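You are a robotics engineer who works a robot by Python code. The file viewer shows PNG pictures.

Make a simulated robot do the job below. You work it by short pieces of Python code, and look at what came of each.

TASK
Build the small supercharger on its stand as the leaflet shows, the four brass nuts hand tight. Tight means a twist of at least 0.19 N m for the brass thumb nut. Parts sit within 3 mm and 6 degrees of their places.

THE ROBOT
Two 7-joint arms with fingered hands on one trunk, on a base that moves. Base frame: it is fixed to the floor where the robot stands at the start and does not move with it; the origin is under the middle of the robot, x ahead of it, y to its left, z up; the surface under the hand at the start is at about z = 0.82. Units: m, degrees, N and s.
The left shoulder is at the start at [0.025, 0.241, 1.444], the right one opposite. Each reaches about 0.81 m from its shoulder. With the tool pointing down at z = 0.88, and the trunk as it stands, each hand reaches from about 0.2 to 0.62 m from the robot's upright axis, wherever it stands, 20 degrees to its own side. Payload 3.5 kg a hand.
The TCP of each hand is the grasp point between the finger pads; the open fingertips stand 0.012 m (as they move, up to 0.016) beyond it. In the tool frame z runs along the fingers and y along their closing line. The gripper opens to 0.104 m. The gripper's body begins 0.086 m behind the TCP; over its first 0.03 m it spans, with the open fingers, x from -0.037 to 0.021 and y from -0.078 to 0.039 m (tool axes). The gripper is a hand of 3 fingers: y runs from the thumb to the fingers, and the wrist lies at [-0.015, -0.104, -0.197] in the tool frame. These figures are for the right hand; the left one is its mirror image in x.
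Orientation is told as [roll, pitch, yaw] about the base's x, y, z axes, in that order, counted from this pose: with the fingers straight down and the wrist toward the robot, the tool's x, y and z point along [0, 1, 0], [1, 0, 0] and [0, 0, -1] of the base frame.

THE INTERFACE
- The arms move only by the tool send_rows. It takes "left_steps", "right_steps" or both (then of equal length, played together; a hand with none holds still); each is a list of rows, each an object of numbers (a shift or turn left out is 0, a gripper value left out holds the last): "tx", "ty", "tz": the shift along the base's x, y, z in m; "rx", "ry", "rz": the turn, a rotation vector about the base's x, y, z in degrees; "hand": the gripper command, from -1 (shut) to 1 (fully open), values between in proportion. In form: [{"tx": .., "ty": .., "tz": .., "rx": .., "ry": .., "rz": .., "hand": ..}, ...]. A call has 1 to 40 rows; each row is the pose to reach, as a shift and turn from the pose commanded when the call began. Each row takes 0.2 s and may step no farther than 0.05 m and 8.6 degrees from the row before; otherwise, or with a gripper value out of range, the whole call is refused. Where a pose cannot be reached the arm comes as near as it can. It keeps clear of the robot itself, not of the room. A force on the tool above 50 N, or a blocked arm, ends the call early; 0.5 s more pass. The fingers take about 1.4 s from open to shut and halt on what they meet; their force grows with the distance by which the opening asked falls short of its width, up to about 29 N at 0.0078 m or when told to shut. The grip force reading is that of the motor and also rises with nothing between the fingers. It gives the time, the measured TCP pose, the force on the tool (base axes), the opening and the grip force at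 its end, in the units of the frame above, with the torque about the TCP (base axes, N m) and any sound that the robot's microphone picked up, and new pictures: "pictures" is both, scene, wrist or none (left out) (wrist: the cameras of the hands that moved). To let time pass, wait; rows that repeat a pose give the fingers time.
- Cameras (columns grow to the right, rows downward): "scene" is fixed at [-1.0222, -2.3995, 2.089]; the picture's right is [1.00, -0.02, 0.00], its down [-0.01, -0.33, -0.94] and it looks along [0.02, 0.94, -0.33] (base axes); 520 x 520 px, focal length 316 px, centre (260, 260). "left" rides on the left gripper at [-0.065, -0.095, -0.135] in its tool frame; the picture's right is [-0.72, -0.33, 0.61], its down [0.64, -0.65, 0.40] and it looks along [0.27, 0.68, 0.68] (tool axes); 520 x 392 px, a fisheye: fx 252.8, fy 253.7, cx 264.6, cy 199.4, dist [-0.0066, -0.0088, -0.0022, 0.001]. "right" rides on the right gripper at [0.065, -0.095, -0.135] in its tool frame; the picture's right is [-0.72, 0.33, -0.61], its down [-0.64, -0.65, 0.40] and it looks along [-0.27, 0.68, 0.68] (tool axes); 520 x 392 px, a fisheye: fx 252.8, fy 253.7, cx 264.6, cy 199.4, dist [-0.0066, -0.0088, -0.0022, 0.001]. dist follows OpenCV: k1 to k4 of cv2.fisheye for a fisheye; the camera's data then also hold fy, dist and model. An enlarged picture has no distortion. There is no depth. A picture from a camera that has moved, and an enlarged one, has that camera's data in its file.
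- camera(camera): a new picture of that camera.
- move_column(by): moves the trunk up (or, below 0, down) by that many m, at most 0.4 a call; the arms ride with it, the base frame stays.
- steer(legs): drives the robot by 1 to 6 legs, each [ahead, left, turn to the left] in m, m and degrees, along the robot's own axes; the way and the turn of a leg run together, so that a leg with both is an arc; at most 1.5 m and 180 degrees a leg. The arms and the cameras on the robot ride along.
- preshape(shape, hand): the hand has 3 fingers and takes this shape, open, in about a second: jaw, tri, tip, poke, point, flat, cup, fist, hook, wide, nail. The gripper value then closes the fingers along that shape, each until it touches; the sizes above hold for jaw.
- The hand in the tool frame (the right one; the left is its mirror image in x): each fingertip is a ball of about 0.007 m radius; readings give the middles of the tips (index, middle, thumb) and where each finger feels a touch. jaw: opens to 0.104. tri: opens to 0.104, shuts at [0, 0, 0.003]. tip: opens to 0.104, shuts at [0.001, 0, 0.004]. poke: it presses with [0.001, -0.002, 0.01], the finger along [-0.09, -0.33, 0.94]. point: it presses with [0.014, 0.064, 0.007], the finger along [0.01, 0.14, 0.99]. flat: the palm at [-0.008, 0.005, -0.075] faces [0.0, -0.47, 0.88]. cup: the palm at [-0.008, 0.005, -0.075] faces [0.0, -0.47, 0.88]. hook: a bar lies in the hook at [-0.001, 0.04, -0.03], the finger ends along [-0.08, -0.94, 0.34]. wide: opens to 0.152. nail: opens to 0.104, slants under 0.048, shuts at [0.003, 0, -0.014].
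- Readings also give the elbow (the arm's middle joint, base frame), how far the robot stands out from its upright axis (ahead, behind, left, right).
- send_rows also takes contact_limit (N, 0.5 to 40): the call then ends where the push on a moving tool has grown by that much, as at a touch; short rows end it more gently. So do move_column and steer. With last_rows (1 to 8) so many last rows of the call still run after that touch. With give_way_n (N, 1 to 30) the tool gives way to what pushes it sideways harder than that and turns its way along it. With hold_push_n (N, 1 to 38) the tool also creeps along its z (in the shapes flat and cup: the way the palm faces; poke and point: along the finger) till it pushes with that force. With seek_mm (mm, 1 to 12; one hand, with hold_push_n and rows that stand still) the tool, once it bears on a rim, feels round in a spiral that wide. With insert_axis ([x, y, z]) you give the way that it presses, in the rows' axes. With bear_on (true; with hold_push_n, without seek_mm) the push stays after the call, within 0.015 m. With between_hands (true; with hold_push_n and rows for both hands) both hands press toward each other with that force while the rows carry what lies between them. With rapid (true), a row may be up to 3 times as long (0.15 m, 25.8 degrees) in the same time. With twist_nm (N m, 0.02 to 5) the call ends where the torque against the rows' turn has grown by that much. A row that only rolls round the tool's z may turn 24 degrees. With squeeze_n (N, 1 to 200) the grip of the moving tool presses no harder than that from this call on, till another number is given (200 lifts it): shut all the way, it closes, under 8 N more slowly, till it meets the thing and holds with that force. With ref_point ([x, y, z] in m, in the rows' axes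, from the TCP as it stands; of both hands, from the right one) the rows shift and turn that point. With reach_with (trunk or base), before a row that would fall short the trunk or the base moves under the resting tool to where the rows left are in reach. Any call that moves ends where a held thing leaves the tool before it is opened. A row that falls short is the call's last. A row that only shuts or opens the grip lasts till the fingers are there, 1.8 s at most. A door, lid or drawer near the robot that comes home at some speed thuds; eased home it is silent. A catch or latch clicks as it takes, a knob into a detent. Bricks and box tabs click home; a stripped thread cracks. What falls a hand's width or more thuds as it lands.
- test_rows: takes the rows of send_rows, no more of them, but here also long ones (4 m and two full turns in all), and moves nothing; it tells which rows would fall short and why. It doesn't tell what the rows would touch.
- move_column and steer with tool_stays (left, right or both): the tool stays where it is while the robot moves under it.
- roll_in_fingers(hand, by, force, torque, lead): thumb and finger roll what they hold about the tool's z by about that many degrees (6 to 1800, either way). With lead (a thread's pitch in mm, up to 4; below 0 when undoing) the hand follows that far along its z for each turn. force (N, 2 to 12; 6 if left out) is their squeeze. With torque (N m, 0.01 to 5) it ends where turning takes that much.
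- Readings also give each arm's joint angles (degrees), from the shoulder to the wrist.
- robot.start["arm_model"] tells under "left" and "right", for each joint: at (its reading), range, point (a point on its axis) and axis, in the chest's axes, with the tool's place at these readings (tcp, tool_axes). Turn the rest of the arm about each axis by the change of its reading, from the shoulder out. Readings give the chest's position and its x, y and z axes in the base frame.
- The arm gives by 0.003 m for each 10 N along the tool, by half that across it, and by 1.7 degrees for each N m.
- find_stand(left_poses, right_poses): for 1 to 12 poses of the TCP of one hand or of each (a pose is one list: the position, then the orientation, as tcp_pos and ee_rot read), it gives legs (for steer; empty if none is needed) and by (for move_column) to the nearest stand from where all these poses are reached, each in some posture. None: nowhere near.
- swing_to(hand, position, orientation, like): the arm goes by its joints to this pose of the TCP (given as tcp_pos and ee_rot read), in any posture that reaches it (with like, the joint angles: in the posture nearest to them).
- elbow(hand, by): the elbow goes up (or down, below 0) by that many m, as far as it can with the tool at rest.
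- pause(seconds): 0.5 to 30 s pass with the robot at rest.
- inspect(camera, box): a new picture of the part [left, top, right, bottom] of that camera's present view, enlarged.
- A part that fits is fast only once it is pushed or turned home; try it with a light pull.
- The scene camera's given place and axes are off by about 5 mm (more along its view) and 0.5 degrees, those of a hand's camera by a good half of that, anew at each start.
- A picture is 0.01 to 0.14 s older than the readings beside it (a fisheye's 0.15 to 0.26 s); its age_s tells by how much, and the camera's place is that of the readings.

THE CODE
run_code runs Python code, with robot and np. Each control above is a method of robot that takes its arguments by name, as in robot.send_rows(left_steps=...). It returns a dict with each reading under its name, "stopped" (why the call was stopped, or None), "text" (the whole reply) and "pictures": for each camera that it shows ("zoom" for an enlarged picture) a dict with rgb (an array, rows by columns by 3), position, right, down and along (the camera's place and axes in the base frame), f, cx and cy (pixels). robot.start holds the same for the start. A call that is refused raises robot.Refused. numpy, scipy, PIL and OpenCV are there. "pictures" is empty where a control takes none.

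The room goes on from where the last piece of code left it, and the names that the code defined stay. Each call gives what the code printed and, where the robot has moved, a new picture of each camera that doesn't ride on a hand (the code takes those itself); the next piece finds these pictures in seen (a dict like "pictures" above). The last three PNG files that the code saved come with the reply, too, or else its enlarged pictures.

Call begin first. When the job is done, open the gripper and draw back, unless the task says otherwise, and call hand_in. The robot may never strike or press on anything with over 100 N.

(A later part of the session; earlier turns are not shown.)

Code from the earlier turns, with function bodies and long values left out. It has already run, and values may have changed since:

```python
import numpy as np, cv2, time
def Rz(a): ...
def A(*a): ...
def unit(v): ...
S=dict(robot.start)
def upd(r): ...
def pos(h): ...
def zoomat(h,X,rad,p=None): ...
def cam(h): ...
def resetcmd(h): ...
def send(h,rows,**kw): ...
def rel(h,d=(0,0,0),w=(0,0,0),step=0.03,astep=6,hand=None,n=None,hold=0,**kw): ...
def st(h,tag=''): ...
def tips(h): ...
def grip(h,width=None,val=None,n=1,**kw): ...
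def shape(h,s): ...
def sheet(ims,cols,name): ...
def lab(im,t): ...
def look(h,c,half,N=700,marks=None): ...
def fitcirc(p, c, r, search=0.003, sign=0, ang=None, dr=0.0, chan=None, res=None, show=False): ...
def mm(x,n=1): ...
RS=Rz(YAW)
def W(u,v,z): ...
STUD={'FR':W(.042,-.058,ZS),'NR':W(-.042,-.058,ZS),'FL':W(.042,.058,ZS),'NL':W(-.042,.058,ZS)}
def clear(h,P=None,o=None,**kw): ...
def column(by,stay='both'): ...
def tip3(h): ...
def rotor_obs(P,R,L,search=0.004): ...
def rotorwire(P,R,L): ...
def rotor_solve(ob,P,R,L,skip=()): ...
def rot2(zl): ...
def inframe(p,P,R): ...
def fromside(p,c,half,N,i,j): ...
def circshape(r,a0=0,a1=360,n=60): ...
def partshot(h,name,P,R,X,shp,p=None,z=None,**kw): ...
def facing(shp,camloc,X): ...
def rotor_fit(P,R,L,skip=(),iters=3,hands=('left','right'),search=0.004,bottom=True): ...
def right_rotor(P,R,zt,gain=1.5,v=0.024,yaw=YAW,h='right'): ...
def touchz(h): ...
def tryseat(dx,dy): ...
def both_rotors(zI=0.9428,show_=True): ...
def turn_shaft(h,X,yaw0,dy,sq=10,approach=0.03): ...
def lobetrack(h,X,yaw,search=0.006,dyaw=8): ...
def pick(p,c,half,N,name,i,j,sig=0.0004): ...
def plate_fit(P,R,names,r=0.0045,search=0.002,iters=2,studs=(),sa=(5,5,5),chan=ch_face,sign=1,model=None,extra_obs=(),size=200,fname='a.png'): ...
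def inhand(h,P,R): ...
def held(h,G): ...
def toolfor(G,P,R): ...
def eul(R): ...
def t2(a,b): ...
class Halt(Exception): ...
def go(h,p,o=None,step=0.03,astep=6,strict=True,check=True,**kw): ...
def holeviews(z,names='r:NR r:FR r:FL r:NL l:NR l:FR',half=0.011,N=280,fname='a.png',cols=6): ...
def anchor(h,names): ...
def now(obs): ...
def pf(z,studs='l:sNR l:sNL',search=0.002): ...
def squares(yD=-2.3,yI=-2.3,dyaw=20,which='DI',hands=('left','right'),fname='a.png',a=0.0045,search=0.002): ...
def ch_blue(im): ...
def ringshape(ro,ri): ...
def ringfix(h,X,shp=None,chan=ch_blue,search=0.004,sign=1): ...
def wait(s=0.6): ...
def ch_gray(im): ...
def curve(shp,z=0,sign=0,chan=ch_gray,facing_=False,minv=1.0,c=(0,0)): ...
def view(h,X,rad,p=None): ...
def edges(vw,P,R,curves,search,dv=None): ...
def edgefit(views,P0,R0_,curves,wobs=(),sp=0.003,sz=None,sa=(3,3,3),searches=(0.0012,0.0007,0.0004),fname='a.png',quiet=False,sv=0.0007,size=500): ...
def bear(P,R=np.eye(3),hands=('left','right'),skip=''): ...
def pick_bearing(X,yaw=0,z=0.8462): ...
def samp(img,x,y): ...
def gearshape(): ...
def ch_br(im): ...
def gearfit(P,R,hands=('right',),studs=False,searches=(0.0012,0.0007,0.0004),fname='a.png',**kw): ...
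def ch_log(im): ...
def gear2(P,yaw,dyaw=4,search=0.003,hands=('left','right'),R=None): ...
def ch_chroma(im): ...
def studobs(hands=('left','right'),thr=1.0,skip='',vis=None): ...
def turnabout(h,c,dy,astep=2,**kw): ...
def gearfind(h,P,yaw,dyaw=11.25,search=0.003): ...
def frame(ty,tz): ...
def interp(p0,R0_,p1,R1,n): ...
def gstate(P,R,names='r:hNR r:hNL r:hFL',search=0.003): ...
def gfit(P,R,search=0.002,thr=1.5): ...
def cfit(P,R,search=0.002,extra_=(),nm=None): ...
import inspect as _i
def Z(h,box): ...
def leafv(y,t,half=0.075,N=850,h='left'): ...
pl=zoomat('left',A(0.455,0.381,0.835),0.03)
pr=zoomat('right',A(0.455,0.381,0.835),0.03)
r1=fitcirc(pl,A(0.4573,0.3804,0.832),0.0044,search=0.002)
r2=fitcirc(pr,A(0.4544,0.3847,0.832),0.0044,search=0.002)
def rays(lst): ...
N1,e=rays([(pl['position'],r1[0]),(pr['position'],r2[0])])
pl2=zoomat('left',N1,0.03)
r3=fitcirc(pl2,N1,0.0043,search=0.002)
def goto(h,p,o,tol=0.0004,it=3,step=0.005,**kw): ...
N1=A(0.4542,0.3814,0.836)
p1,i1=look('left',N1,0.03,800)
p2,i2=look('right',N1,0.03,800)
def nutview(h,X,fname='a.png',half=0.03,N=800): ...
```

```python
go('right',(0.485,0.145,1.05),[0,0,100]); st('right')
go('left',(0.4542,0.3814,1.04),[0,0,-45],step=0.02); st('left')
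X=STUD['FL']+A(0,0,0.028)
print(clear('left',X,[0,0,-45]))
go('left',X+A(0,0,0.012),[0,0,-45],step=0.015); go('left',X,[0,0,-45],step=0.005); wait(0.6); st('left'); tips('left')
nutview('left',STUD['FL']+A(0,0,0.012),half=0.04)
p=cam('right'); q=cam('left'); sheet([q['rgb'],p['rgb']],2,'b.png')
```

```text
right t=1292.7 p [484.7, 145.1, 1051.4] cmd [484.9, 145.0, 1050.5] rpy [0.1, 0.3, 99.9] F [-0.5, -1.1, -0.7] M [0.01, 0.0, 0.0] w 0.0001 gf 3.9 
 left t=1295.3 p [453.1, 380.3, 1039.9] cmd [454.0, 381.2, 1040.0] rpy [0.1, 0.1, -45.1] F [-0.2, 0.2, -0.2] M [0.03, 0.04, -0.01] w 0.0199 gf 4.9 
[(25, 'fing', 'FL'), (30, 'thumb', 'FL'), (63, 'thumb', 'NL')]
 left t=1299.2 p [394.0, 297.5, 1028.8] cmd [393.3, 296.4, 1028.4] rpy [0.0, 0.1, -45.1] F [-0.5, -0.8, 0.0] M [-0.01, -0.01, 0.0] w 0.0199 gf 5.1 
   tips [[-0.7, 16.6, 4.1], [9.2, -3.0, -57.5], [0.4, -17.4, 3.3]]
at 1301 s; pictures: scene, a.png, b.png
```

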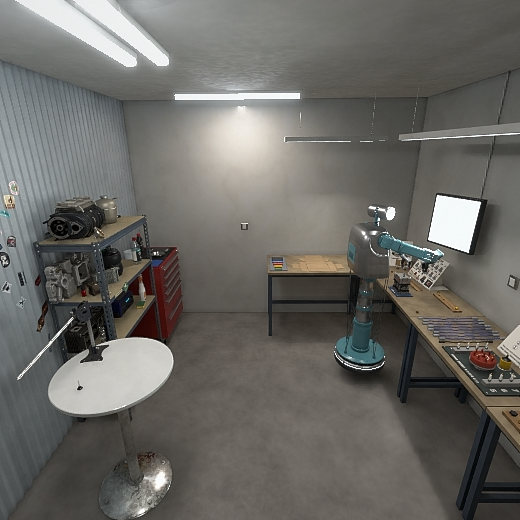

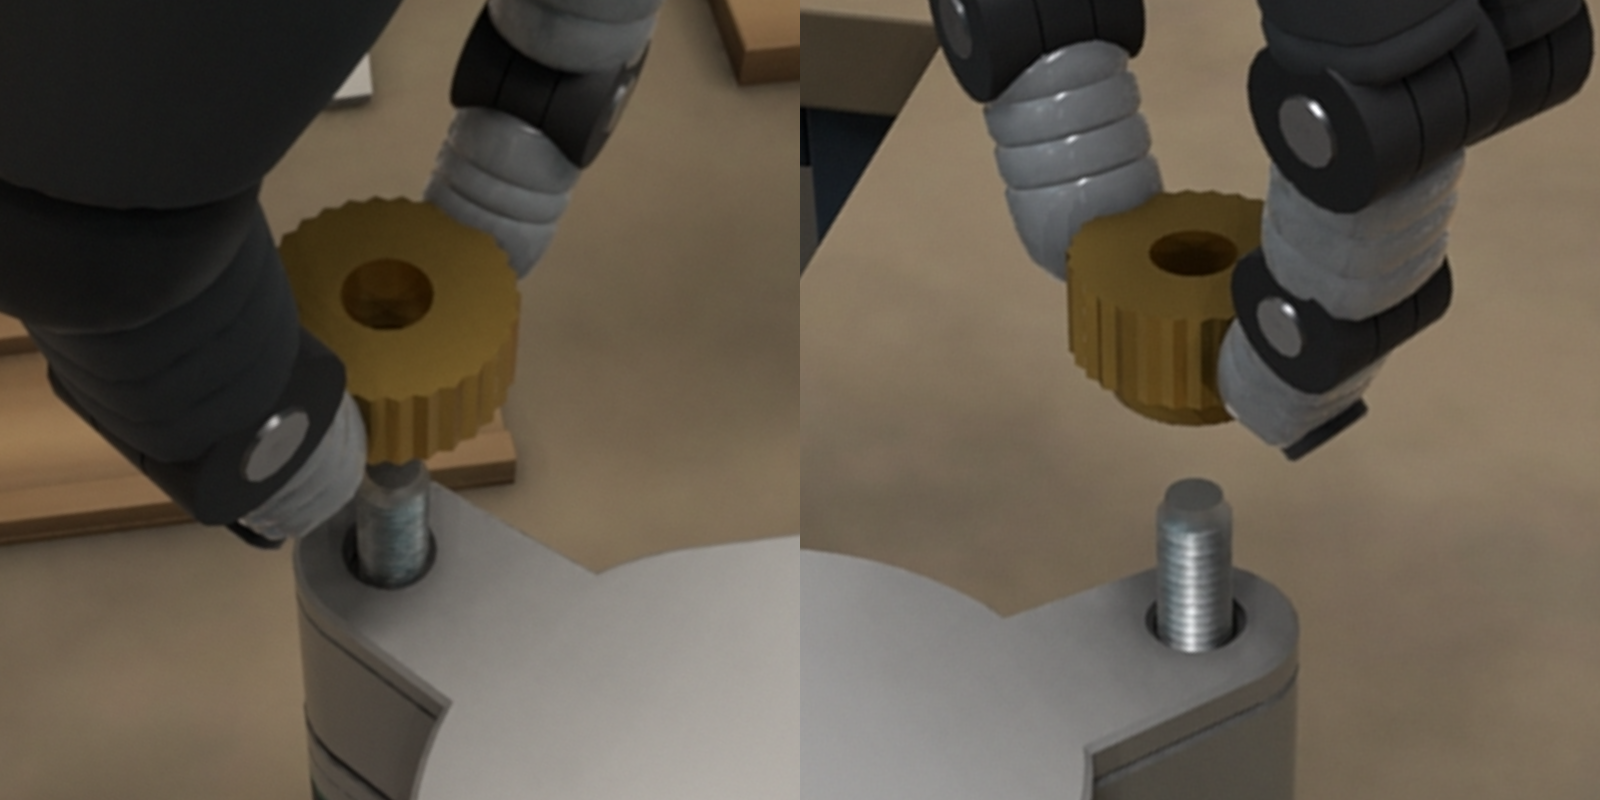

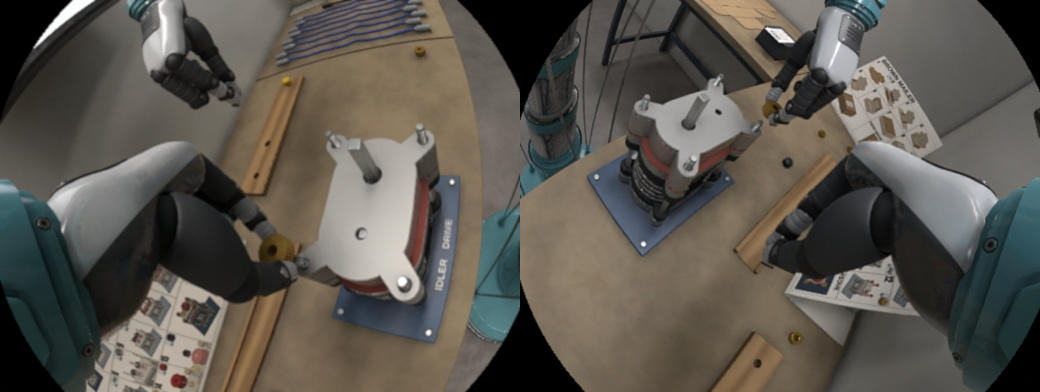

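```python
import cv2
def vcam(p,X,half,N):
    """virtual upright camera image centred on X"""
    o=np.array(p['position']); d=unit(X-o); r=unit(np.cross(d,[0,0,1.])); dn=np.cross(d,r)
    g=(np.arange(N)+0.5-N/2)*2*half/N
    Pts=X+g[None,:,None]*r+g[:,None,None]*dn
    V=Pts-o; x=V@np.array(p['right']); y=V@np.array(p['down']); z=V@np.array(p['along'])
    u=p['f']*x/z+p['cx']-0.5; v=p['f']*y/z+p['cy']-0.5
    return cv2.remap(p['rgb'],u.astype(np.float32),v.astype(np.float32),cv2.INTER_CUBIC),d,r,dn
def knurltilt(p,Ptop,lat=(-0.005,0.005),depth=(0.002,0.008),rad=0.0125):
    o=np.array(p['position']); hd=unit((o-Ptop)*A(1,1,0))
    X=Ptop+hd*rad+A(0,0,-0.005); N=400; half=0.01
    im,d,r,dn=vcam(p,X,half,N)
    g=cv2.GaussianBlur(im[...,0].astype(np.float32)+im[...,1],(0,0),2.5)
    gx=cv2.Sobel(g,cv2.CV_32F,1,0); gy=cv2.Sobel(g,cv2.CV_32F,0,1)
    ce=abs(dn[2]); s=N/2/half
    y0=int(N/2+(depth[0]-0.005)*ce*s); y1=int(N/2+(depth[1]-0.005)*ce*s)-int(0.0005*s); x0=int(N/2+lat[0]*s); x1=int(N/2+lat[1]*s)
    a=gx[y0:y1,x0:x1]; b=gy[y0:y1,x0:x1]-gy[y0:y1,x0:x1].mean()
    k=-(a*b).sum()/(a*a).sum()   # dx/dy of the lines
    Xc=X+r*(lat[0]+lat[1])/2
    line=unit(dn+k*r); n=unit(np.cross(unit(Xc-o),line))
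    im=im.copy(); cv2.rectangle(im,(x0,y0),(x1,y1),(255,0,255),1)
    return n,im
def nutfit(h,stud,Pg=None,lats={'left':(-0.001,0.006),'right':(-0.007,0.001)},rh=0.0043,anchor=True,search=0.002):
    Pg=pos(h)+A(0,0,0.002) if Pg is None else Pg
    obs=[];ims=[];ns=[];corr={}
    for c in ('left','right'):
        X=STUD[stud].copy(); X[2]=0.9836
        p=zoomat(c,(Pg+X)/2,0.5*abs(Pg[2]-X[2])*0.8+0.016)
        dv=np.zeros(3)
        if anchor:
            ra=fitcirc(p,A(*(CH[stud][:2]),0.9836),0.0053,search=0.002); dv=A(*(CH[stud][:2]),0.9836)-ra[0]; ims.append(lab(ra[3],c+' ear %.1f'%ra[2]))
        r=fitcirc(p,Pg,rh,search=search); ims.append(lab(r[3],c+' nut %.1f'%r[2]))
        o=np.array(p['position'])
        # view error as a shift across the view
        d=unit(X-o); dv=dv-d*(dv@d)
        obs.append((o+dv,r[0]+dv)); corr[c]=mm(dv)
        n,im=knurltilt(p,r[0],lats[c]); ns.append(n); ims.append(cv2.resize(im,(300,300)))
    P,e=rays(obs); ax=unit(np.cross(*ns)); ax*=np.sign(ax[2])
    sheet(ims,6,'a.png')
    print('top',mm(P),'off',mm(P-STUD[stud]),e,'viewcorr',corr,'axis deg',np.round(np.degrees(ax[:2]),1),'bottom off',mm(P-ax*0.016-STUD[stud]))
    return P,ax
Pc=A(0.34882,0.24042,0.9836)
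CH={k:Pc+Rz(-2.44)@(RS.T@(STUD[k]-W(0,0,STUD[k][2]))) for k in STUD}
print({k:mm(v) for k,v in CH.items()})
P,ax=nutfit('left','FL')
```

```text
{'FR': [388.3, 180.7, 983.6], 'NR': [304.4, 184.3, 983.6], 'FL': [393.3, 296.6, 983.6], 'NL': [309.3, 300.2, 983.6]}
top [394.4, 297.2, 1029.0] off [1.2, 1.1, 28.7] [1.39, 1.39] viewcorr {'left': [-0.5, -0.7, -0.2], 'right': [0.8, -0.2, -0.4]} axis deg [ 7.9 -3.3] bottom off [-1.0, 2.0, 12.9]
at 1304 s; pictures: a.png
```

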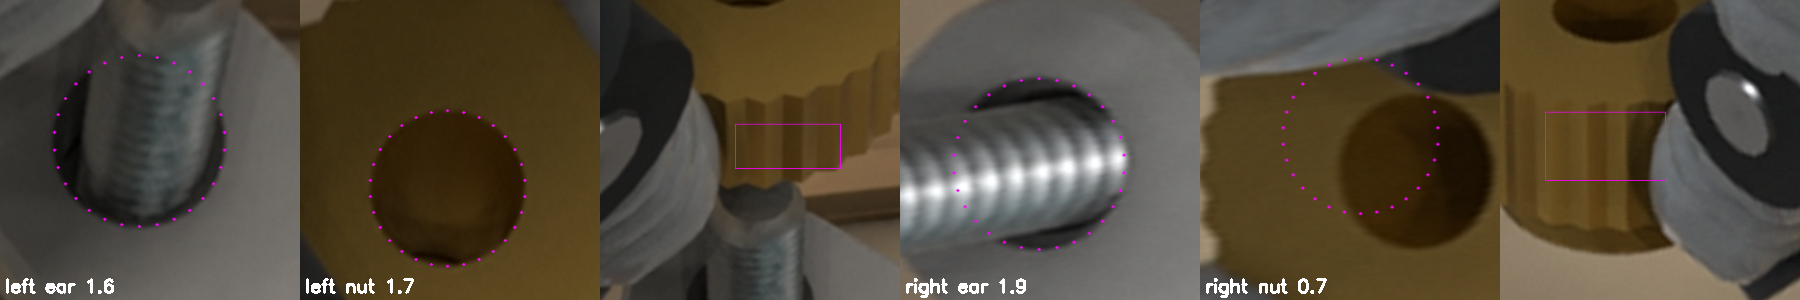

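```python
P,ax=nutfit('left','FL',Pg=A(0.393,0.296,1.029),search=0.004)
st('left')
```

```text
top [393.1, 296.6, 1028.6] off [-0.2, 0.5, 28.3] [0.04, 0.04] viewcorr {'left': [-0.5, -0.7, -0.2], 'right': [0.7, -0.2, -0.4]} axis deg [ 0.6 -0.4] bottom off [-0.3, 0.6, 12.3]
 left t=1299.2 p [394.0, 297.5, 1028.8] cmd [393.3, 296.4, 1028.4] rpy [0.0, 0.1, -45.1] F [-0.5, -0.8, 0.0] M [-0.01, -0.01, 0.0] w 0.0199 gf 5.1
at 1307 s; pictures: a.png
```

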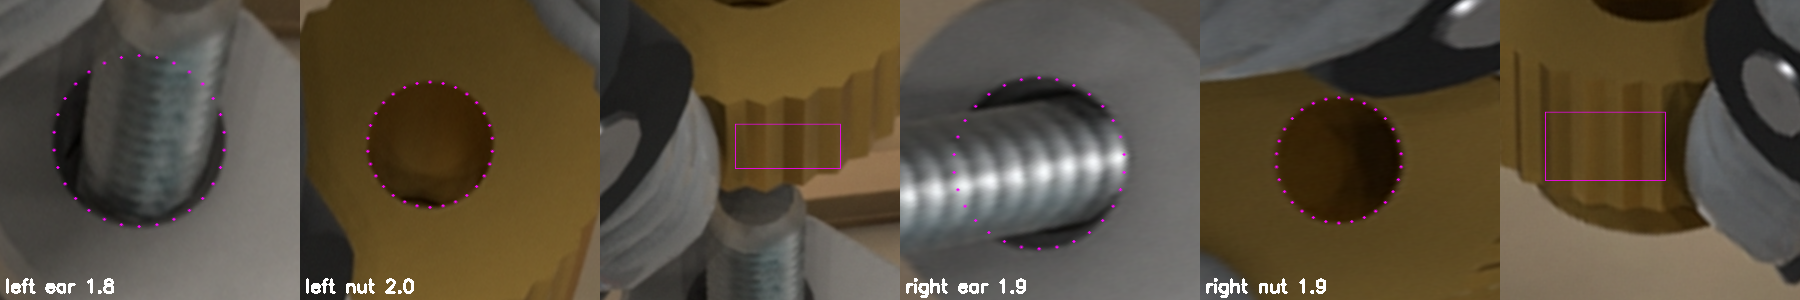

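```python
rel('left',[0.0002,-0.0005,-0.011],step=0.003); wait(0.6); st('left')
P,ax=nutfit('left','FL',Pg=A(0.393,0.296,pos('left')[2]),search=0.003)
nutview('left',STUD['FL']+A(0,0,0.006),'b.png',half=0.03)
```

```text
left t=1310.7 p [393.9, 296.7, 1016.5] cmd [393.6, 296.0, 1017.3] rpy [0.0, 0.1, -45.1] F [-0.5, -0.6, -0.1] M [0.01, 0.0, -0.02] w 0.0199 gf 4.4 
top [393.9, 296.5, 1017.7] off [0.7, 0.4, 17.4] [0.05, 0.05] viewcorr {'left': [0.2, -0.0, 0.1], 'right': [0.7, -0.2, -0.4]} axis deg [ 0.7 -0.3] bottom off [0.5, 0.5, 1.4]
at 1313 s; pictures: scene, a.png, b.png
```

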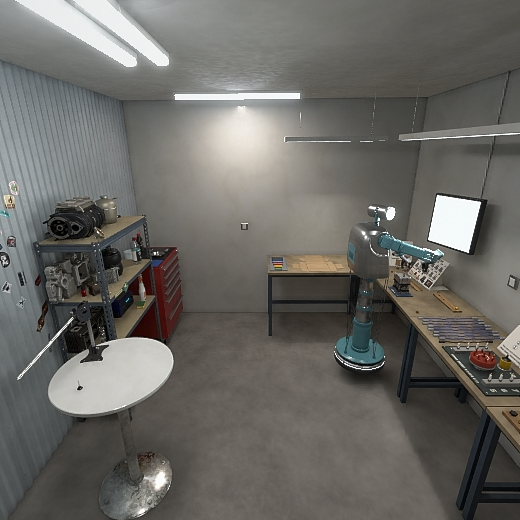

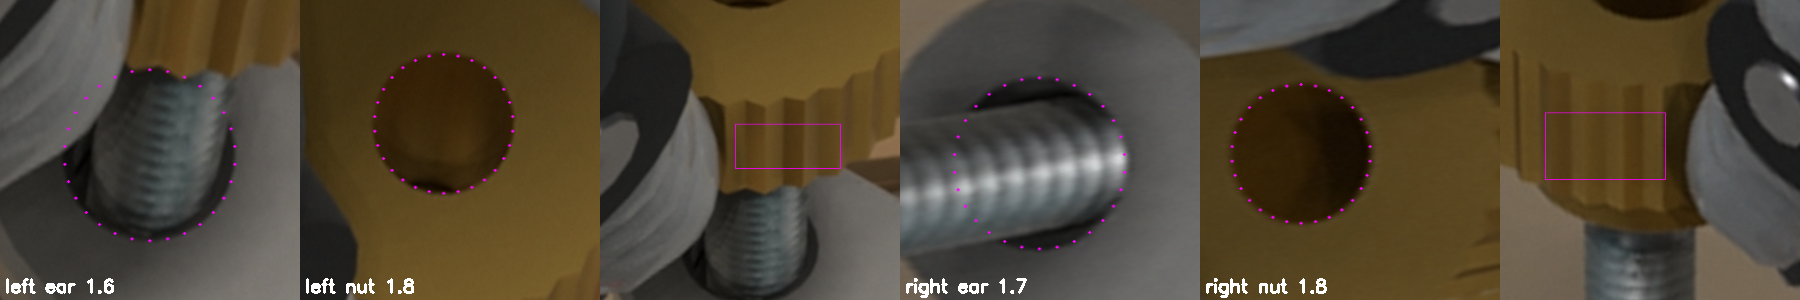

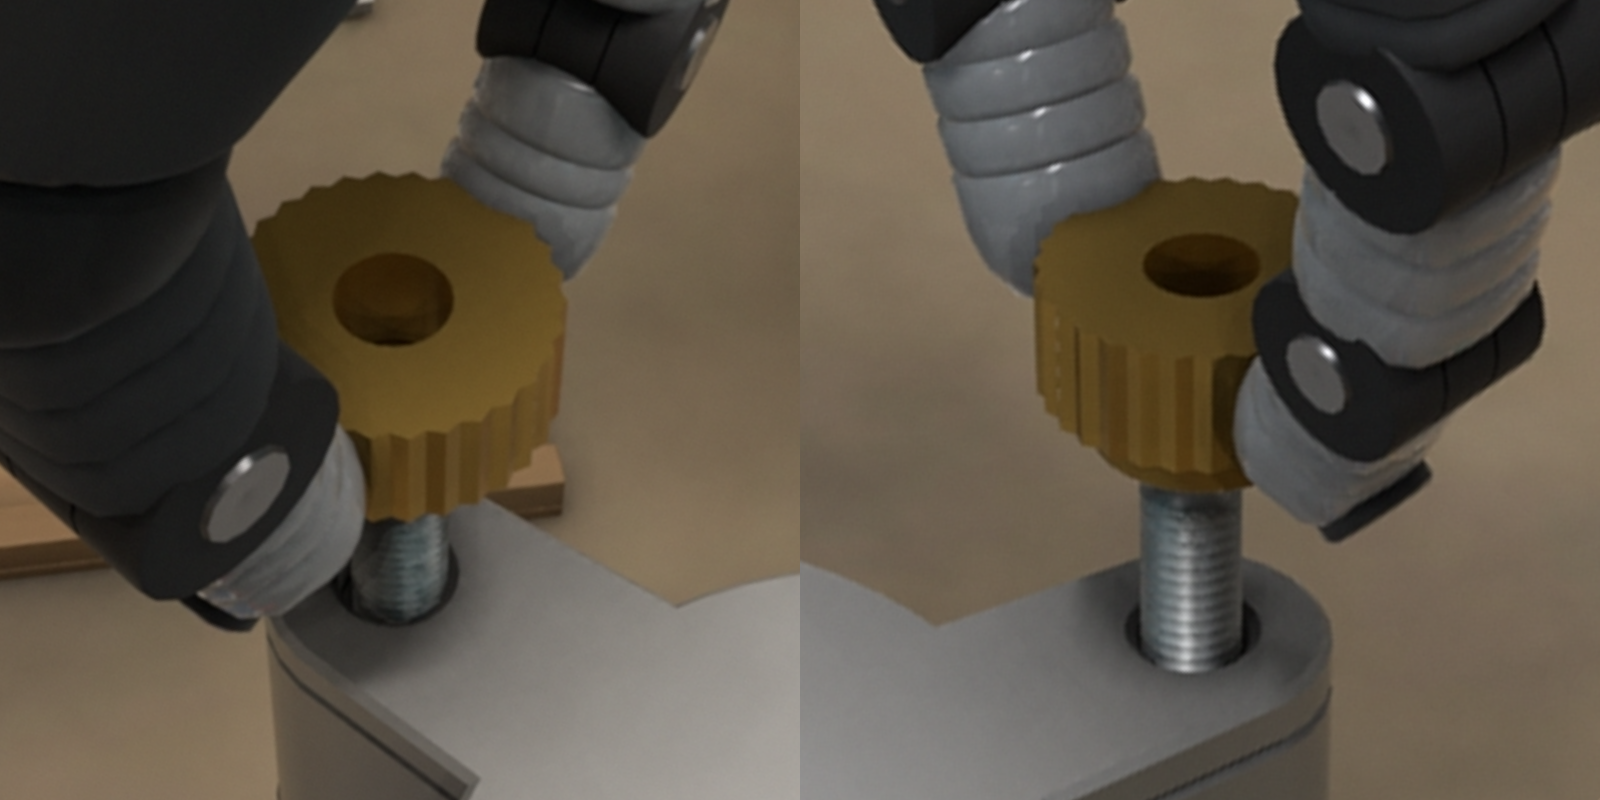

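```python
rel('left',[-0.0006,-0.0004,-0.001],step=0.003); wait(0.5); st('left')
rel('left',[0,0,-0.010],step=0.0007,contact_limit=2.5); st('left'); wait(0.6); st('left'); tips('left')
P,ax=nutfit('left','FL',Pg=A(0.393,0.296,pos('left')[2]+0.0005),search=0.003)
nutview('left',STUD['FL']+A(0,0,0.002),'b.png',half=0.03)
```

```text
left t=1316.2 p [394.0, 295.9, 1016.1] cmd [393.0, 295.6, 1016.3] rpy [0.0, 0.1, -45.1] F [-0.4, -0.1, -0.6] M [0.0, -0.04, -0.01] w 0.0199 gf 4.8 
 left t=1319.4 p [391.8, 294.5, 1007.4] cmd [392.8, 295.4, 1006.4] rpy [0.0, 0.1, -45.1] F [-0.1, -0.3, -0.2] M [-0.03, 0.02, -0.01] w 0.0199 gf 4.6 
 left t=1320.2 p [391.8, 294.5, 1007.3] cmd [392.8, 295.4, 1006.4] rpy [0.0, 0.1, -45.1] F [-0.5, 0.7, -0.1] M [0.01, 0.0, 0.02] w 0.0199 gf 5.2 
   tips [[-0.7, 16.6, 4.1], [9.2, -3.0, -57.5], [0.4, -17.4, 3.3]]
top [392.8, 295.5, 1007.6] off [-0.4, -0.7, 7.3] [0.22, 0.22] viewcorr {'left': [0.0, 0.1, 0.0], 'right': [0.8, -0.2, -0.4]} axis deg [ 0.3 -1.9] bottom off [-0.5, -0.2, -8.7]
at 1323 s; pictures: scene, a.png, b.png
```

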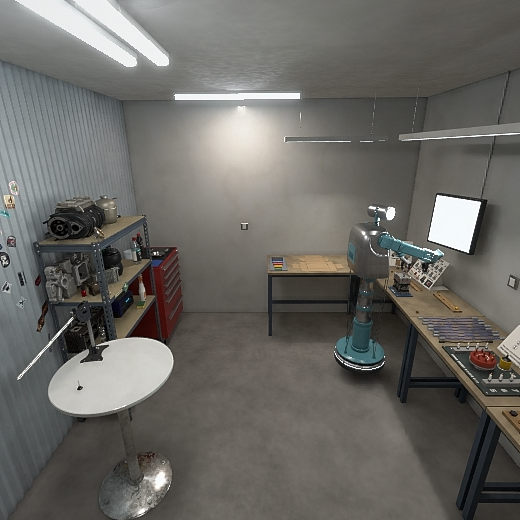

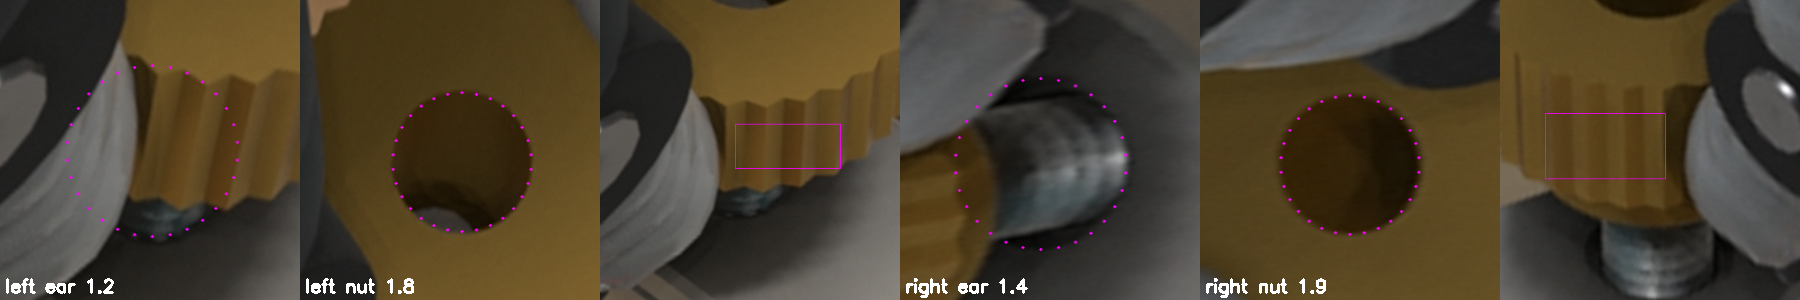

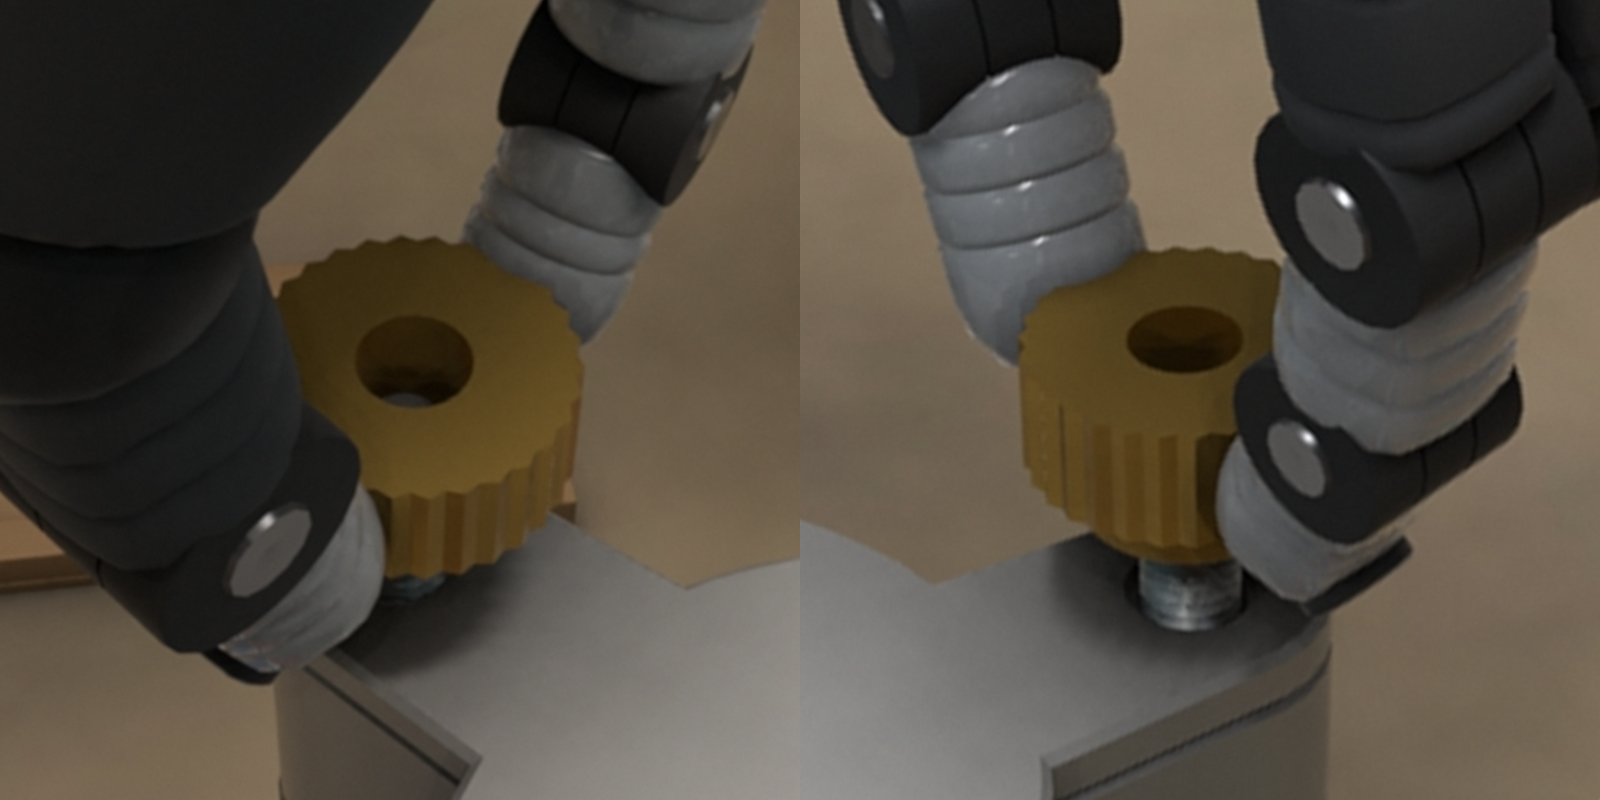

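```python
rel('left',[0.0005,0.0006,-0.005],step=0.0006,contact_limit=2.0); st('left'); wait(0.6); st('left'); tips('left'); print([l for l in S['text'].split('\n') if 'left_mean' in l or 'sound' in l])
P,ax=nutfit('left','FL',Pg=A(0.393,0.296,pos('left')[2]+0.0005),search=0.003,anchor=False)
nutview('left',STUD['FL']+A(0,0,-0.002),'b.png',half=0.03)
```

```text
left t=1327.2 p [394.6, 295.0, 1002.0] cmd [394.6, 295.0, 1002.0] rpy [0.1, 0.1, -45.1] F [-0.5, -0.3, 0.7] M [0.01, -0.01, -0.02] w 0.0199 gf 5.8 STOP:stopped in row 9 (left hand): the force on the tool changed by as much as was asked; the commanded pose now lies on the row's line, as far along as the tool got
 left t=1327.9 p [394.6, 295.0, 1002.0] cmd [394.6, 295.0, 1002.0] rpy [0.0, 0.1, -45.1] F [-0.3, 0.2, 0.8] M [0.0, 0.01, 0.0] w 0.0199 gf 5.1 
   tips [[-0.9, 16.9, 4.5], [9.2, -3.0, -57.5], [-1.4, -18.3, 3.0]]
['left_mean force: [-0.07, -0.54, 0.47]']
top [392.9, 295.7, 1004.2] off [-0.4, -0.5, 3.9] [0.35, 0.35] viewcorr {'left': [0.0, 0.0, 0.0], 'right': [0.0, 0.0, 0.0]} axis deg [ 0.8 -0.8] bottom off [-0.6, -0.2, -12.1]
at 1330 s; pictures: scene, a.png, b.png
```

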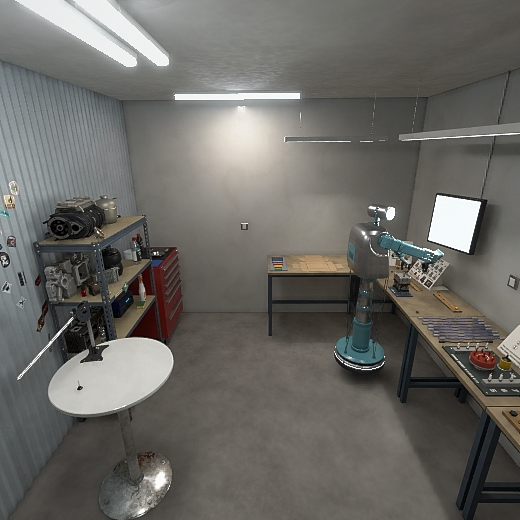

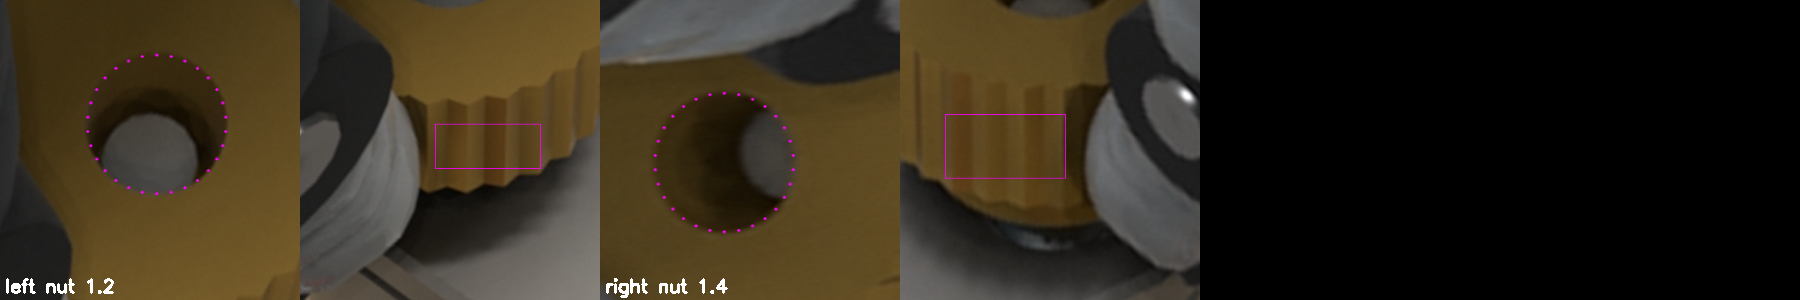

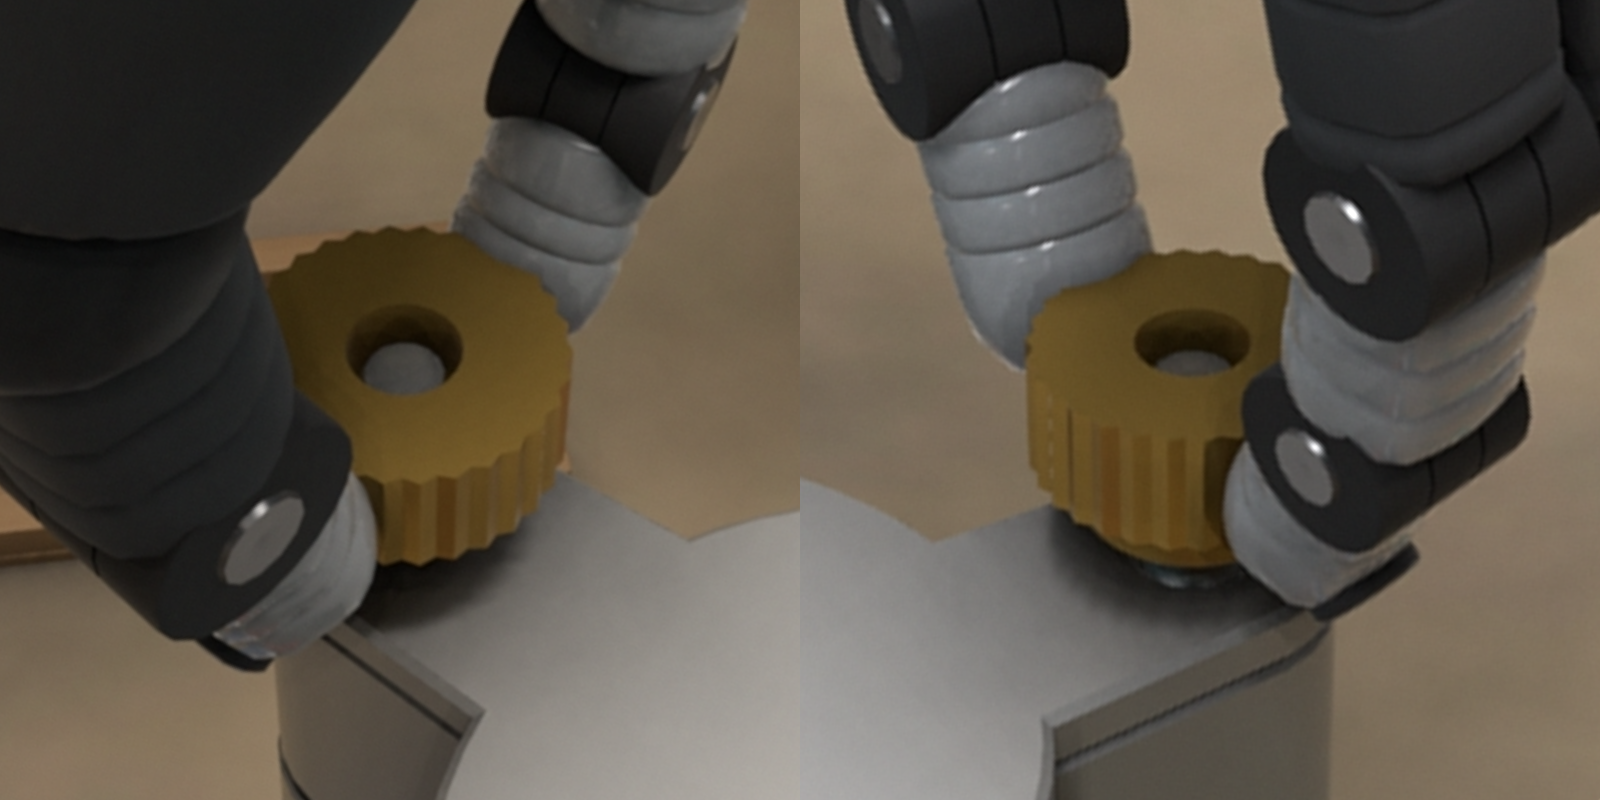

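```python
rel('left',[-0.001,0.0007,0.0004],step=0.002); wait(0.5); st('left')
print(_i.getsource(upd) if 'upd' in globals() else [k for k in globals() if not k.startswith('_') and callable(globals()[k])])
```

```text
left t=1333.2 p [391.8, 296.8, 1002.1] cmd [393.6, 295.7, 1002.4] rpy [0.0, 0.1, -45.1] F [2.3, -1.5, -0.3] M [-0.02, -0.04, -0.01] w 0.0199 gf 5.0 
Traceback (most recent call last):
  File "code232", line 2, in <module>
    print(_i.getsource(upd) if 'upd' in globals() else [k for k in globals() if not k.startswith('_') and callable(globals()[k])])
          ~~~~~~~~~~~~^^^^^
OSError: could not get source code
at 1333 s; pictures: scene
```

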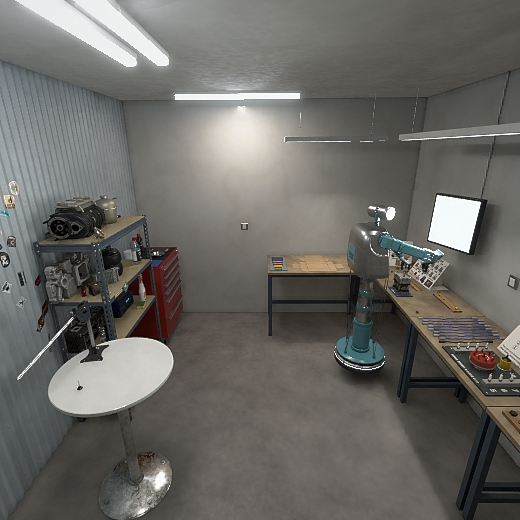

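```python
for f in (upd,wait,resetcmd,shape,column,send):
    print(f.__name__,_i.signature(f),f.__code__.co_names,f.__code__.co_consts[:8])
rel('left',[0.0003,-0.0002,0.0],step=0.002); wait(0.5); st('left')
```

```text
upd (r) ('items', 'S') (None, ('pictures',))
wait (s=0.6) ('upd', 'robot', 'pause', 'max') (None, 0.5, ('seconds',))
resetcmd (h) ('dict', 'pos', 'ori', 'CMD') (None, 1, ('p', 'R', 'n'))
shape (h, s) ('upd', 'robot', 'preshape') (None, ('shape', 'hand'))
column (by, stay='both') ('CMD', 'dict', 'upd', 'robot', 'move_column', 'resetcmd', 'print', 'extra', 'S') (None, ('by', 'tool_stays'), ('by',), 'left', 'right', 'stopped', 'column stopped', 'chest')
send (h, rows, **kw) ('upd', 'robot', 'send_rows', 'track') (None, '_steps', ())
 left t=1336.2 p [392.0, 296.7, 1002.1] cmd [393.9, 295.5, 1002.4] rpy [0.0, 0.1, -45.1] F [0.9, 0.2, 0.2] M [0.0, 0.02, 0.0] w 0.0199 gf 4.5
at 1336 s; pictures: scene
```

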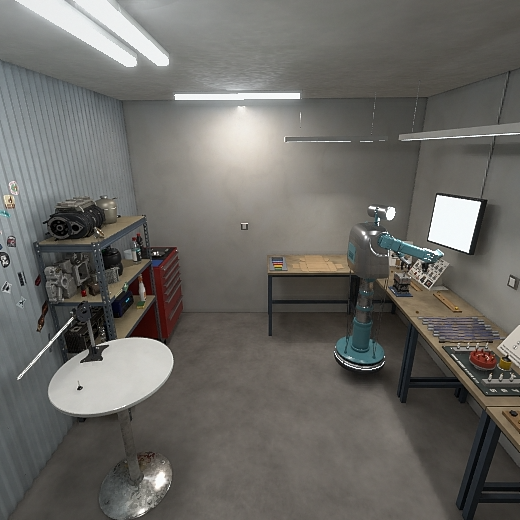

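```python
def roll(h,by,**kw):
    r=robot.roll_in_fingers(hand=h,by=by,**kw); upd(r); resetcmd(h)
    keys=('left_','right_','chest','time','base','robot')
    print(' | '.join(l for l in r['text'].split('\n') if not l.startswith(keys)))
    st(h); return r
r=roll('left',360,force=5,lead=1.25,torque=0.15)
print(r['text'])
wait(0.6); tips('left')
P,ax=nutfit('left','FL',Pg=A(0.393,0.296,1.003),search=0.003,anchor=False)
nutview('left',STUD['FL']+A(0,0,-0.002),'b.png',half=0.03)
```

```text
trunk travel left (down, up): [-0.49, 0.265] | stands out: [0.571, 0.24, 0.509, 0.373] | fingers rolled: 358.0 | strokes: 11
 left t=1360.7 p [392.1, 296.5, 1001.2] cmd [392.1, 296.5, 1001.2] rpy [0.0, 0.1, -45.1] F [-0.8, -0.1, -0.4] M [0.0, -0.02, -0.02] w 0.0286 gf 0.0 
time: 1360.7
left_tcp_pos: [0.3921, 0.2965, 1.0012]
left_ee_rot: [0.0, 0.1, -45.1]
left_wrist_force: [-0.8, -0.1, -0.4]
left_moment: [0.0, -0.02, -0.02]
left_width: 0.0286
left_finger_force: 0.0
left_shape: tip
left_fingertips: [[-0.0005, 0.022, 0.0038], [0.0079, -0.0032, -0.0509], [-0.0013, -0.0212, 0.0033]]
left_joint angles: [36.7, 45.5, -62.5, 114.3, 41.4, -54.7, 16.7]
left_elbow: [0.1656, 0.6056, 1.2166]
right_tcp_pos: [0.4847, 0.1452, 1.0514]
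right_ee_rot: [0.1, 0.3, 99.9]
right_wrist_force: [-0.2, 0.3, -0.3]
right_moment: [0.02, 0.0, -0.01]
right_width: 0.0001
right_finger_force: 3.9
right_shape: tip
right_fingertips: [[0.0004, 0.0042, 0.0037], [-0.0095, -0.0044, -0.0542], [-0.0016, -0.0055, 0.0033]]
right_joint angles: [74.1, 18.0, -88.5, 63.7, 110.1, -59.7, -64.6]
right_elbow: [0.3135, -0.1358, 1.3065]
trunk travel left (down, up): [-0.49, 0.265]
robot x, y, heading: [-0.0042, 0.1664, 0.7]
stands out: [0.571, 0.24, 0.509, 0.373]
chest position: [0.0079, 0.1674, 1.3952]
chest axes: [[0.9996, 0.0123, -0.0257], [-0.0123, 0.9999, 0.0], [0.0257, 0.0003, 0.9997]]
fingers rolled: 358.0
strokes: 11
   tips [[0.4, 22.4, 3.8], [9.4, -4.2, -46.7], [-0.5, -21.8, 3.4]]
top [392.5, 296.4, 1001.7] off [-0.7, 0.2, 1.4] [0.09, 0.09] viewcorr {'left': [0.0, 0.0, 0.0], 'right': [0.0, 0.0, 0.0]} axis deg [-0.9 -2. ] bottom off [-0.4, 0.8, -14.5]
at 1364 s; pictures: scene, a.png, b.png
```

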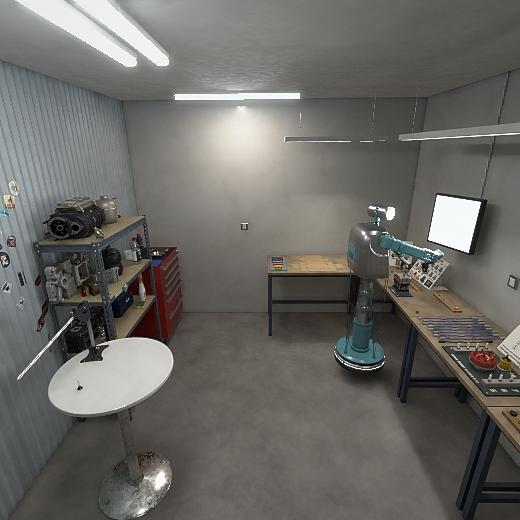

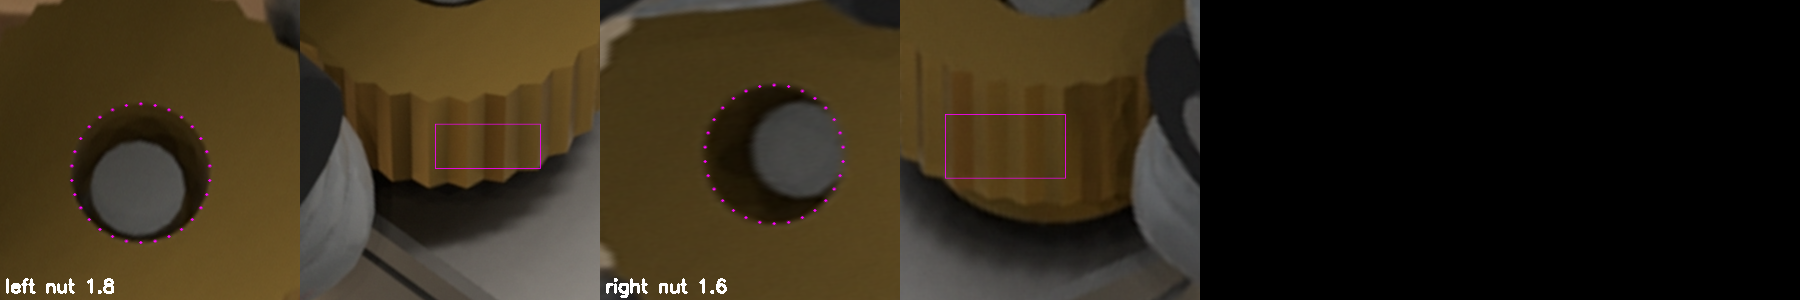

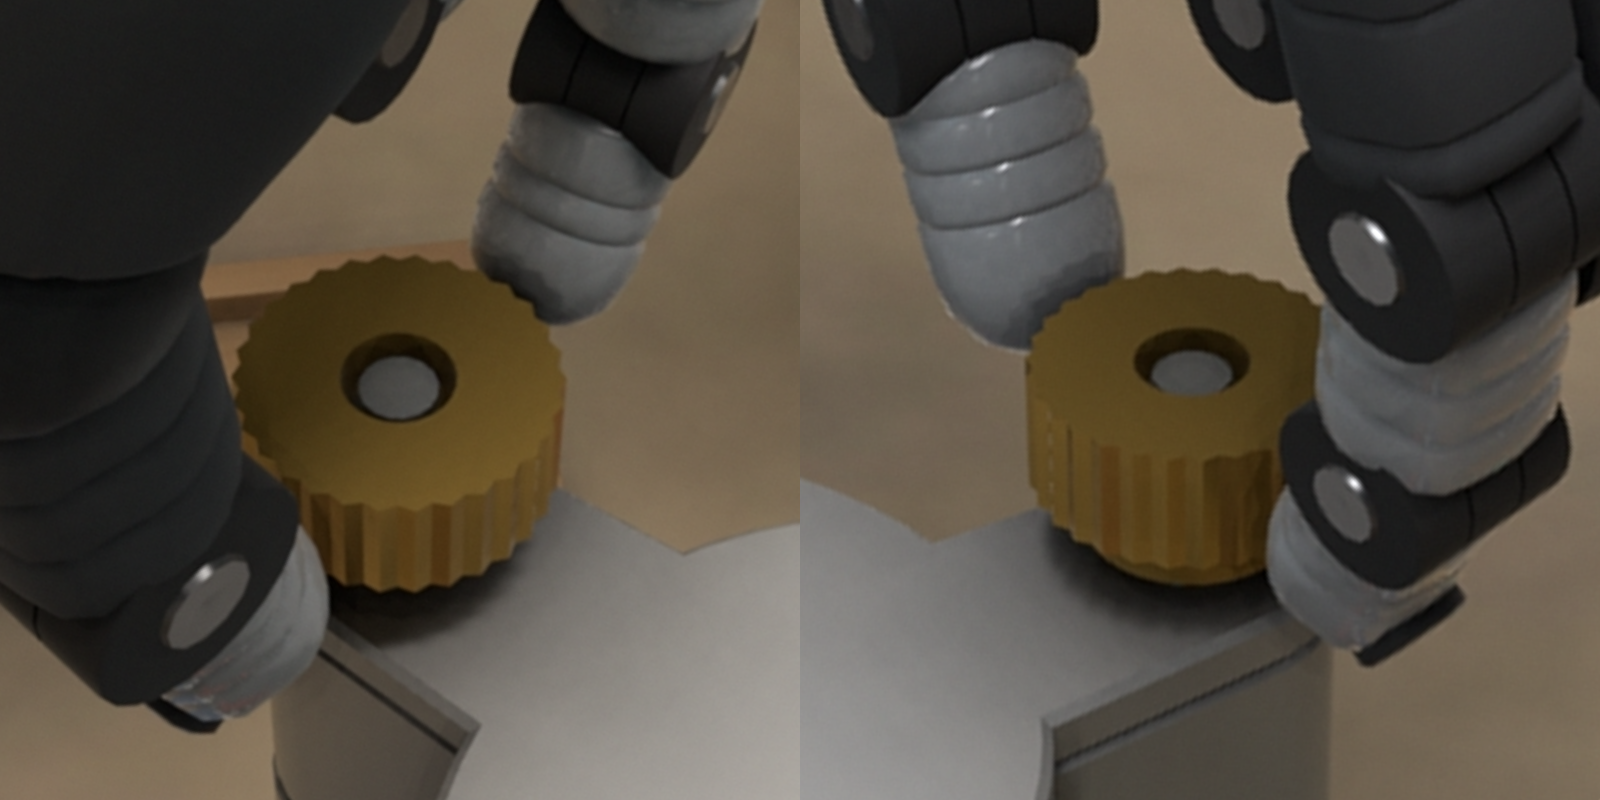

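```python
r=roll('left',900,force=6,lead=1.5,torque=0.12); print(r['stopped'])
wait(0.6); tips('left')
P,ax=nutfit('left','FL',Pg=A(0.393,0.296,0.999),search=0.003,anchor=False)
nutview('left',STUD['FL']+A(0,0,-0.004),'b.png',half=0.03)
```

```text
Traceback (most recent call last):
  File "code235", line 1, in <module>
    r=roll('left',900,force=6,lead=1.5,torque=0.12); print(r['stopped'])
  File "code234", line 2, in roll
    r=robot.roll_in_fingers(hand=h,by=by,**kw); upd(r); resetcmd(h)
Refused: the controller broke the call off; the robot may have moved
at 1425 s; pictures: scene
```

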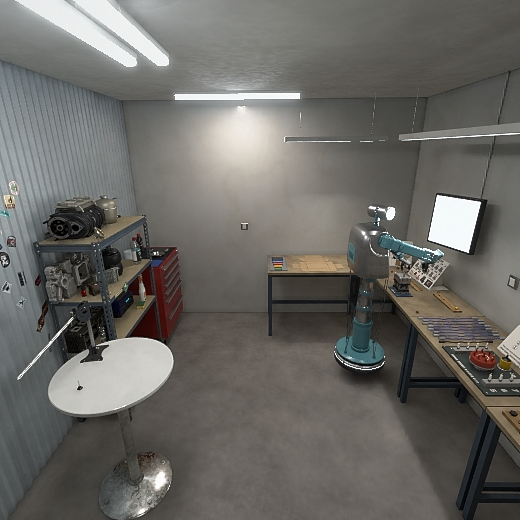

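```python
wait(0.6); resetcmd('left'); st('left'); tips('left'); print(S['text'][:700])
P,ax=nutfit('left','FL',Pg=A(0.393,0.296,0.999),search=0.003,anchor=False)
nutview('left',STUD['FL']+A(0,0,-0.004),'b.png',half=0.03)
```

```text
left t=1427.1 p [393.2, 296.4, 1000.3] cmd [393.2, 296.4, 1000.3] rpy [0.1, -0.3, -26.4] F [1.1, -0.2, 1.1] M [0.01, -0.04, -0.01] w 0.0143 gf 5.4 
   tips [[0.4, 16.0, 4.9], [8.0, -3.0, -58.6], [-0.2, -17.4, 4.0]]
time: 1427.1
left_tcp_pos: [0.3932, 0.2964, 1.0003]
left_ee_rot: [0.1, -0.3, -26.4]
left_wrist_force: [1.1, -0.2, 1.1]
left_mean force: [0.91, -1.2, 0.48]
left_moment: [0.01, -0.04, -0.01]
left_width: 0.0143
left_finger_force: 5.4
left_shape: tip
left_fingertips: [[0.0004, 0.016, 0.0049], [0.008, -0.003, -0.0586], [-0.0002, -0.0174, 0.004]]
left_touch: [[-0.0007, 0.0109, 0.0048], -, [-0.0002, -0.0119, 0.0035]]
left_joint angles: [30.0, 41.4, -58.2, 118.3, 23.4, -65.3, 38.4]
left_elbow: [0.1494, 0.5893, 1.1891]
right_tcp_pos: [0.4847, 0.145, 1.0514]
right_ee_rot: [0.1, 0.3, 99.9]
right_wrist_force: [-0.2, 1.6, 0.3]
right_mean force: [-0.25, 0.1, 0.04]
right_moment: [0.0, 0.01, 0.03]
right_wid
top [392.7, 296.0, 998.8] off [-0.5, -0.2, -1.5] [0.17, 0.17] viewcorr {'left': [0.0, 0.0, 0.0], 'right': [0.0, 0.0, 0.0]} axis deg [ 0.5 -8.3] bottom off [-0.7, 2.2, -17.3]
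at 1429 s; pictures: scene, a.png, b.png
```

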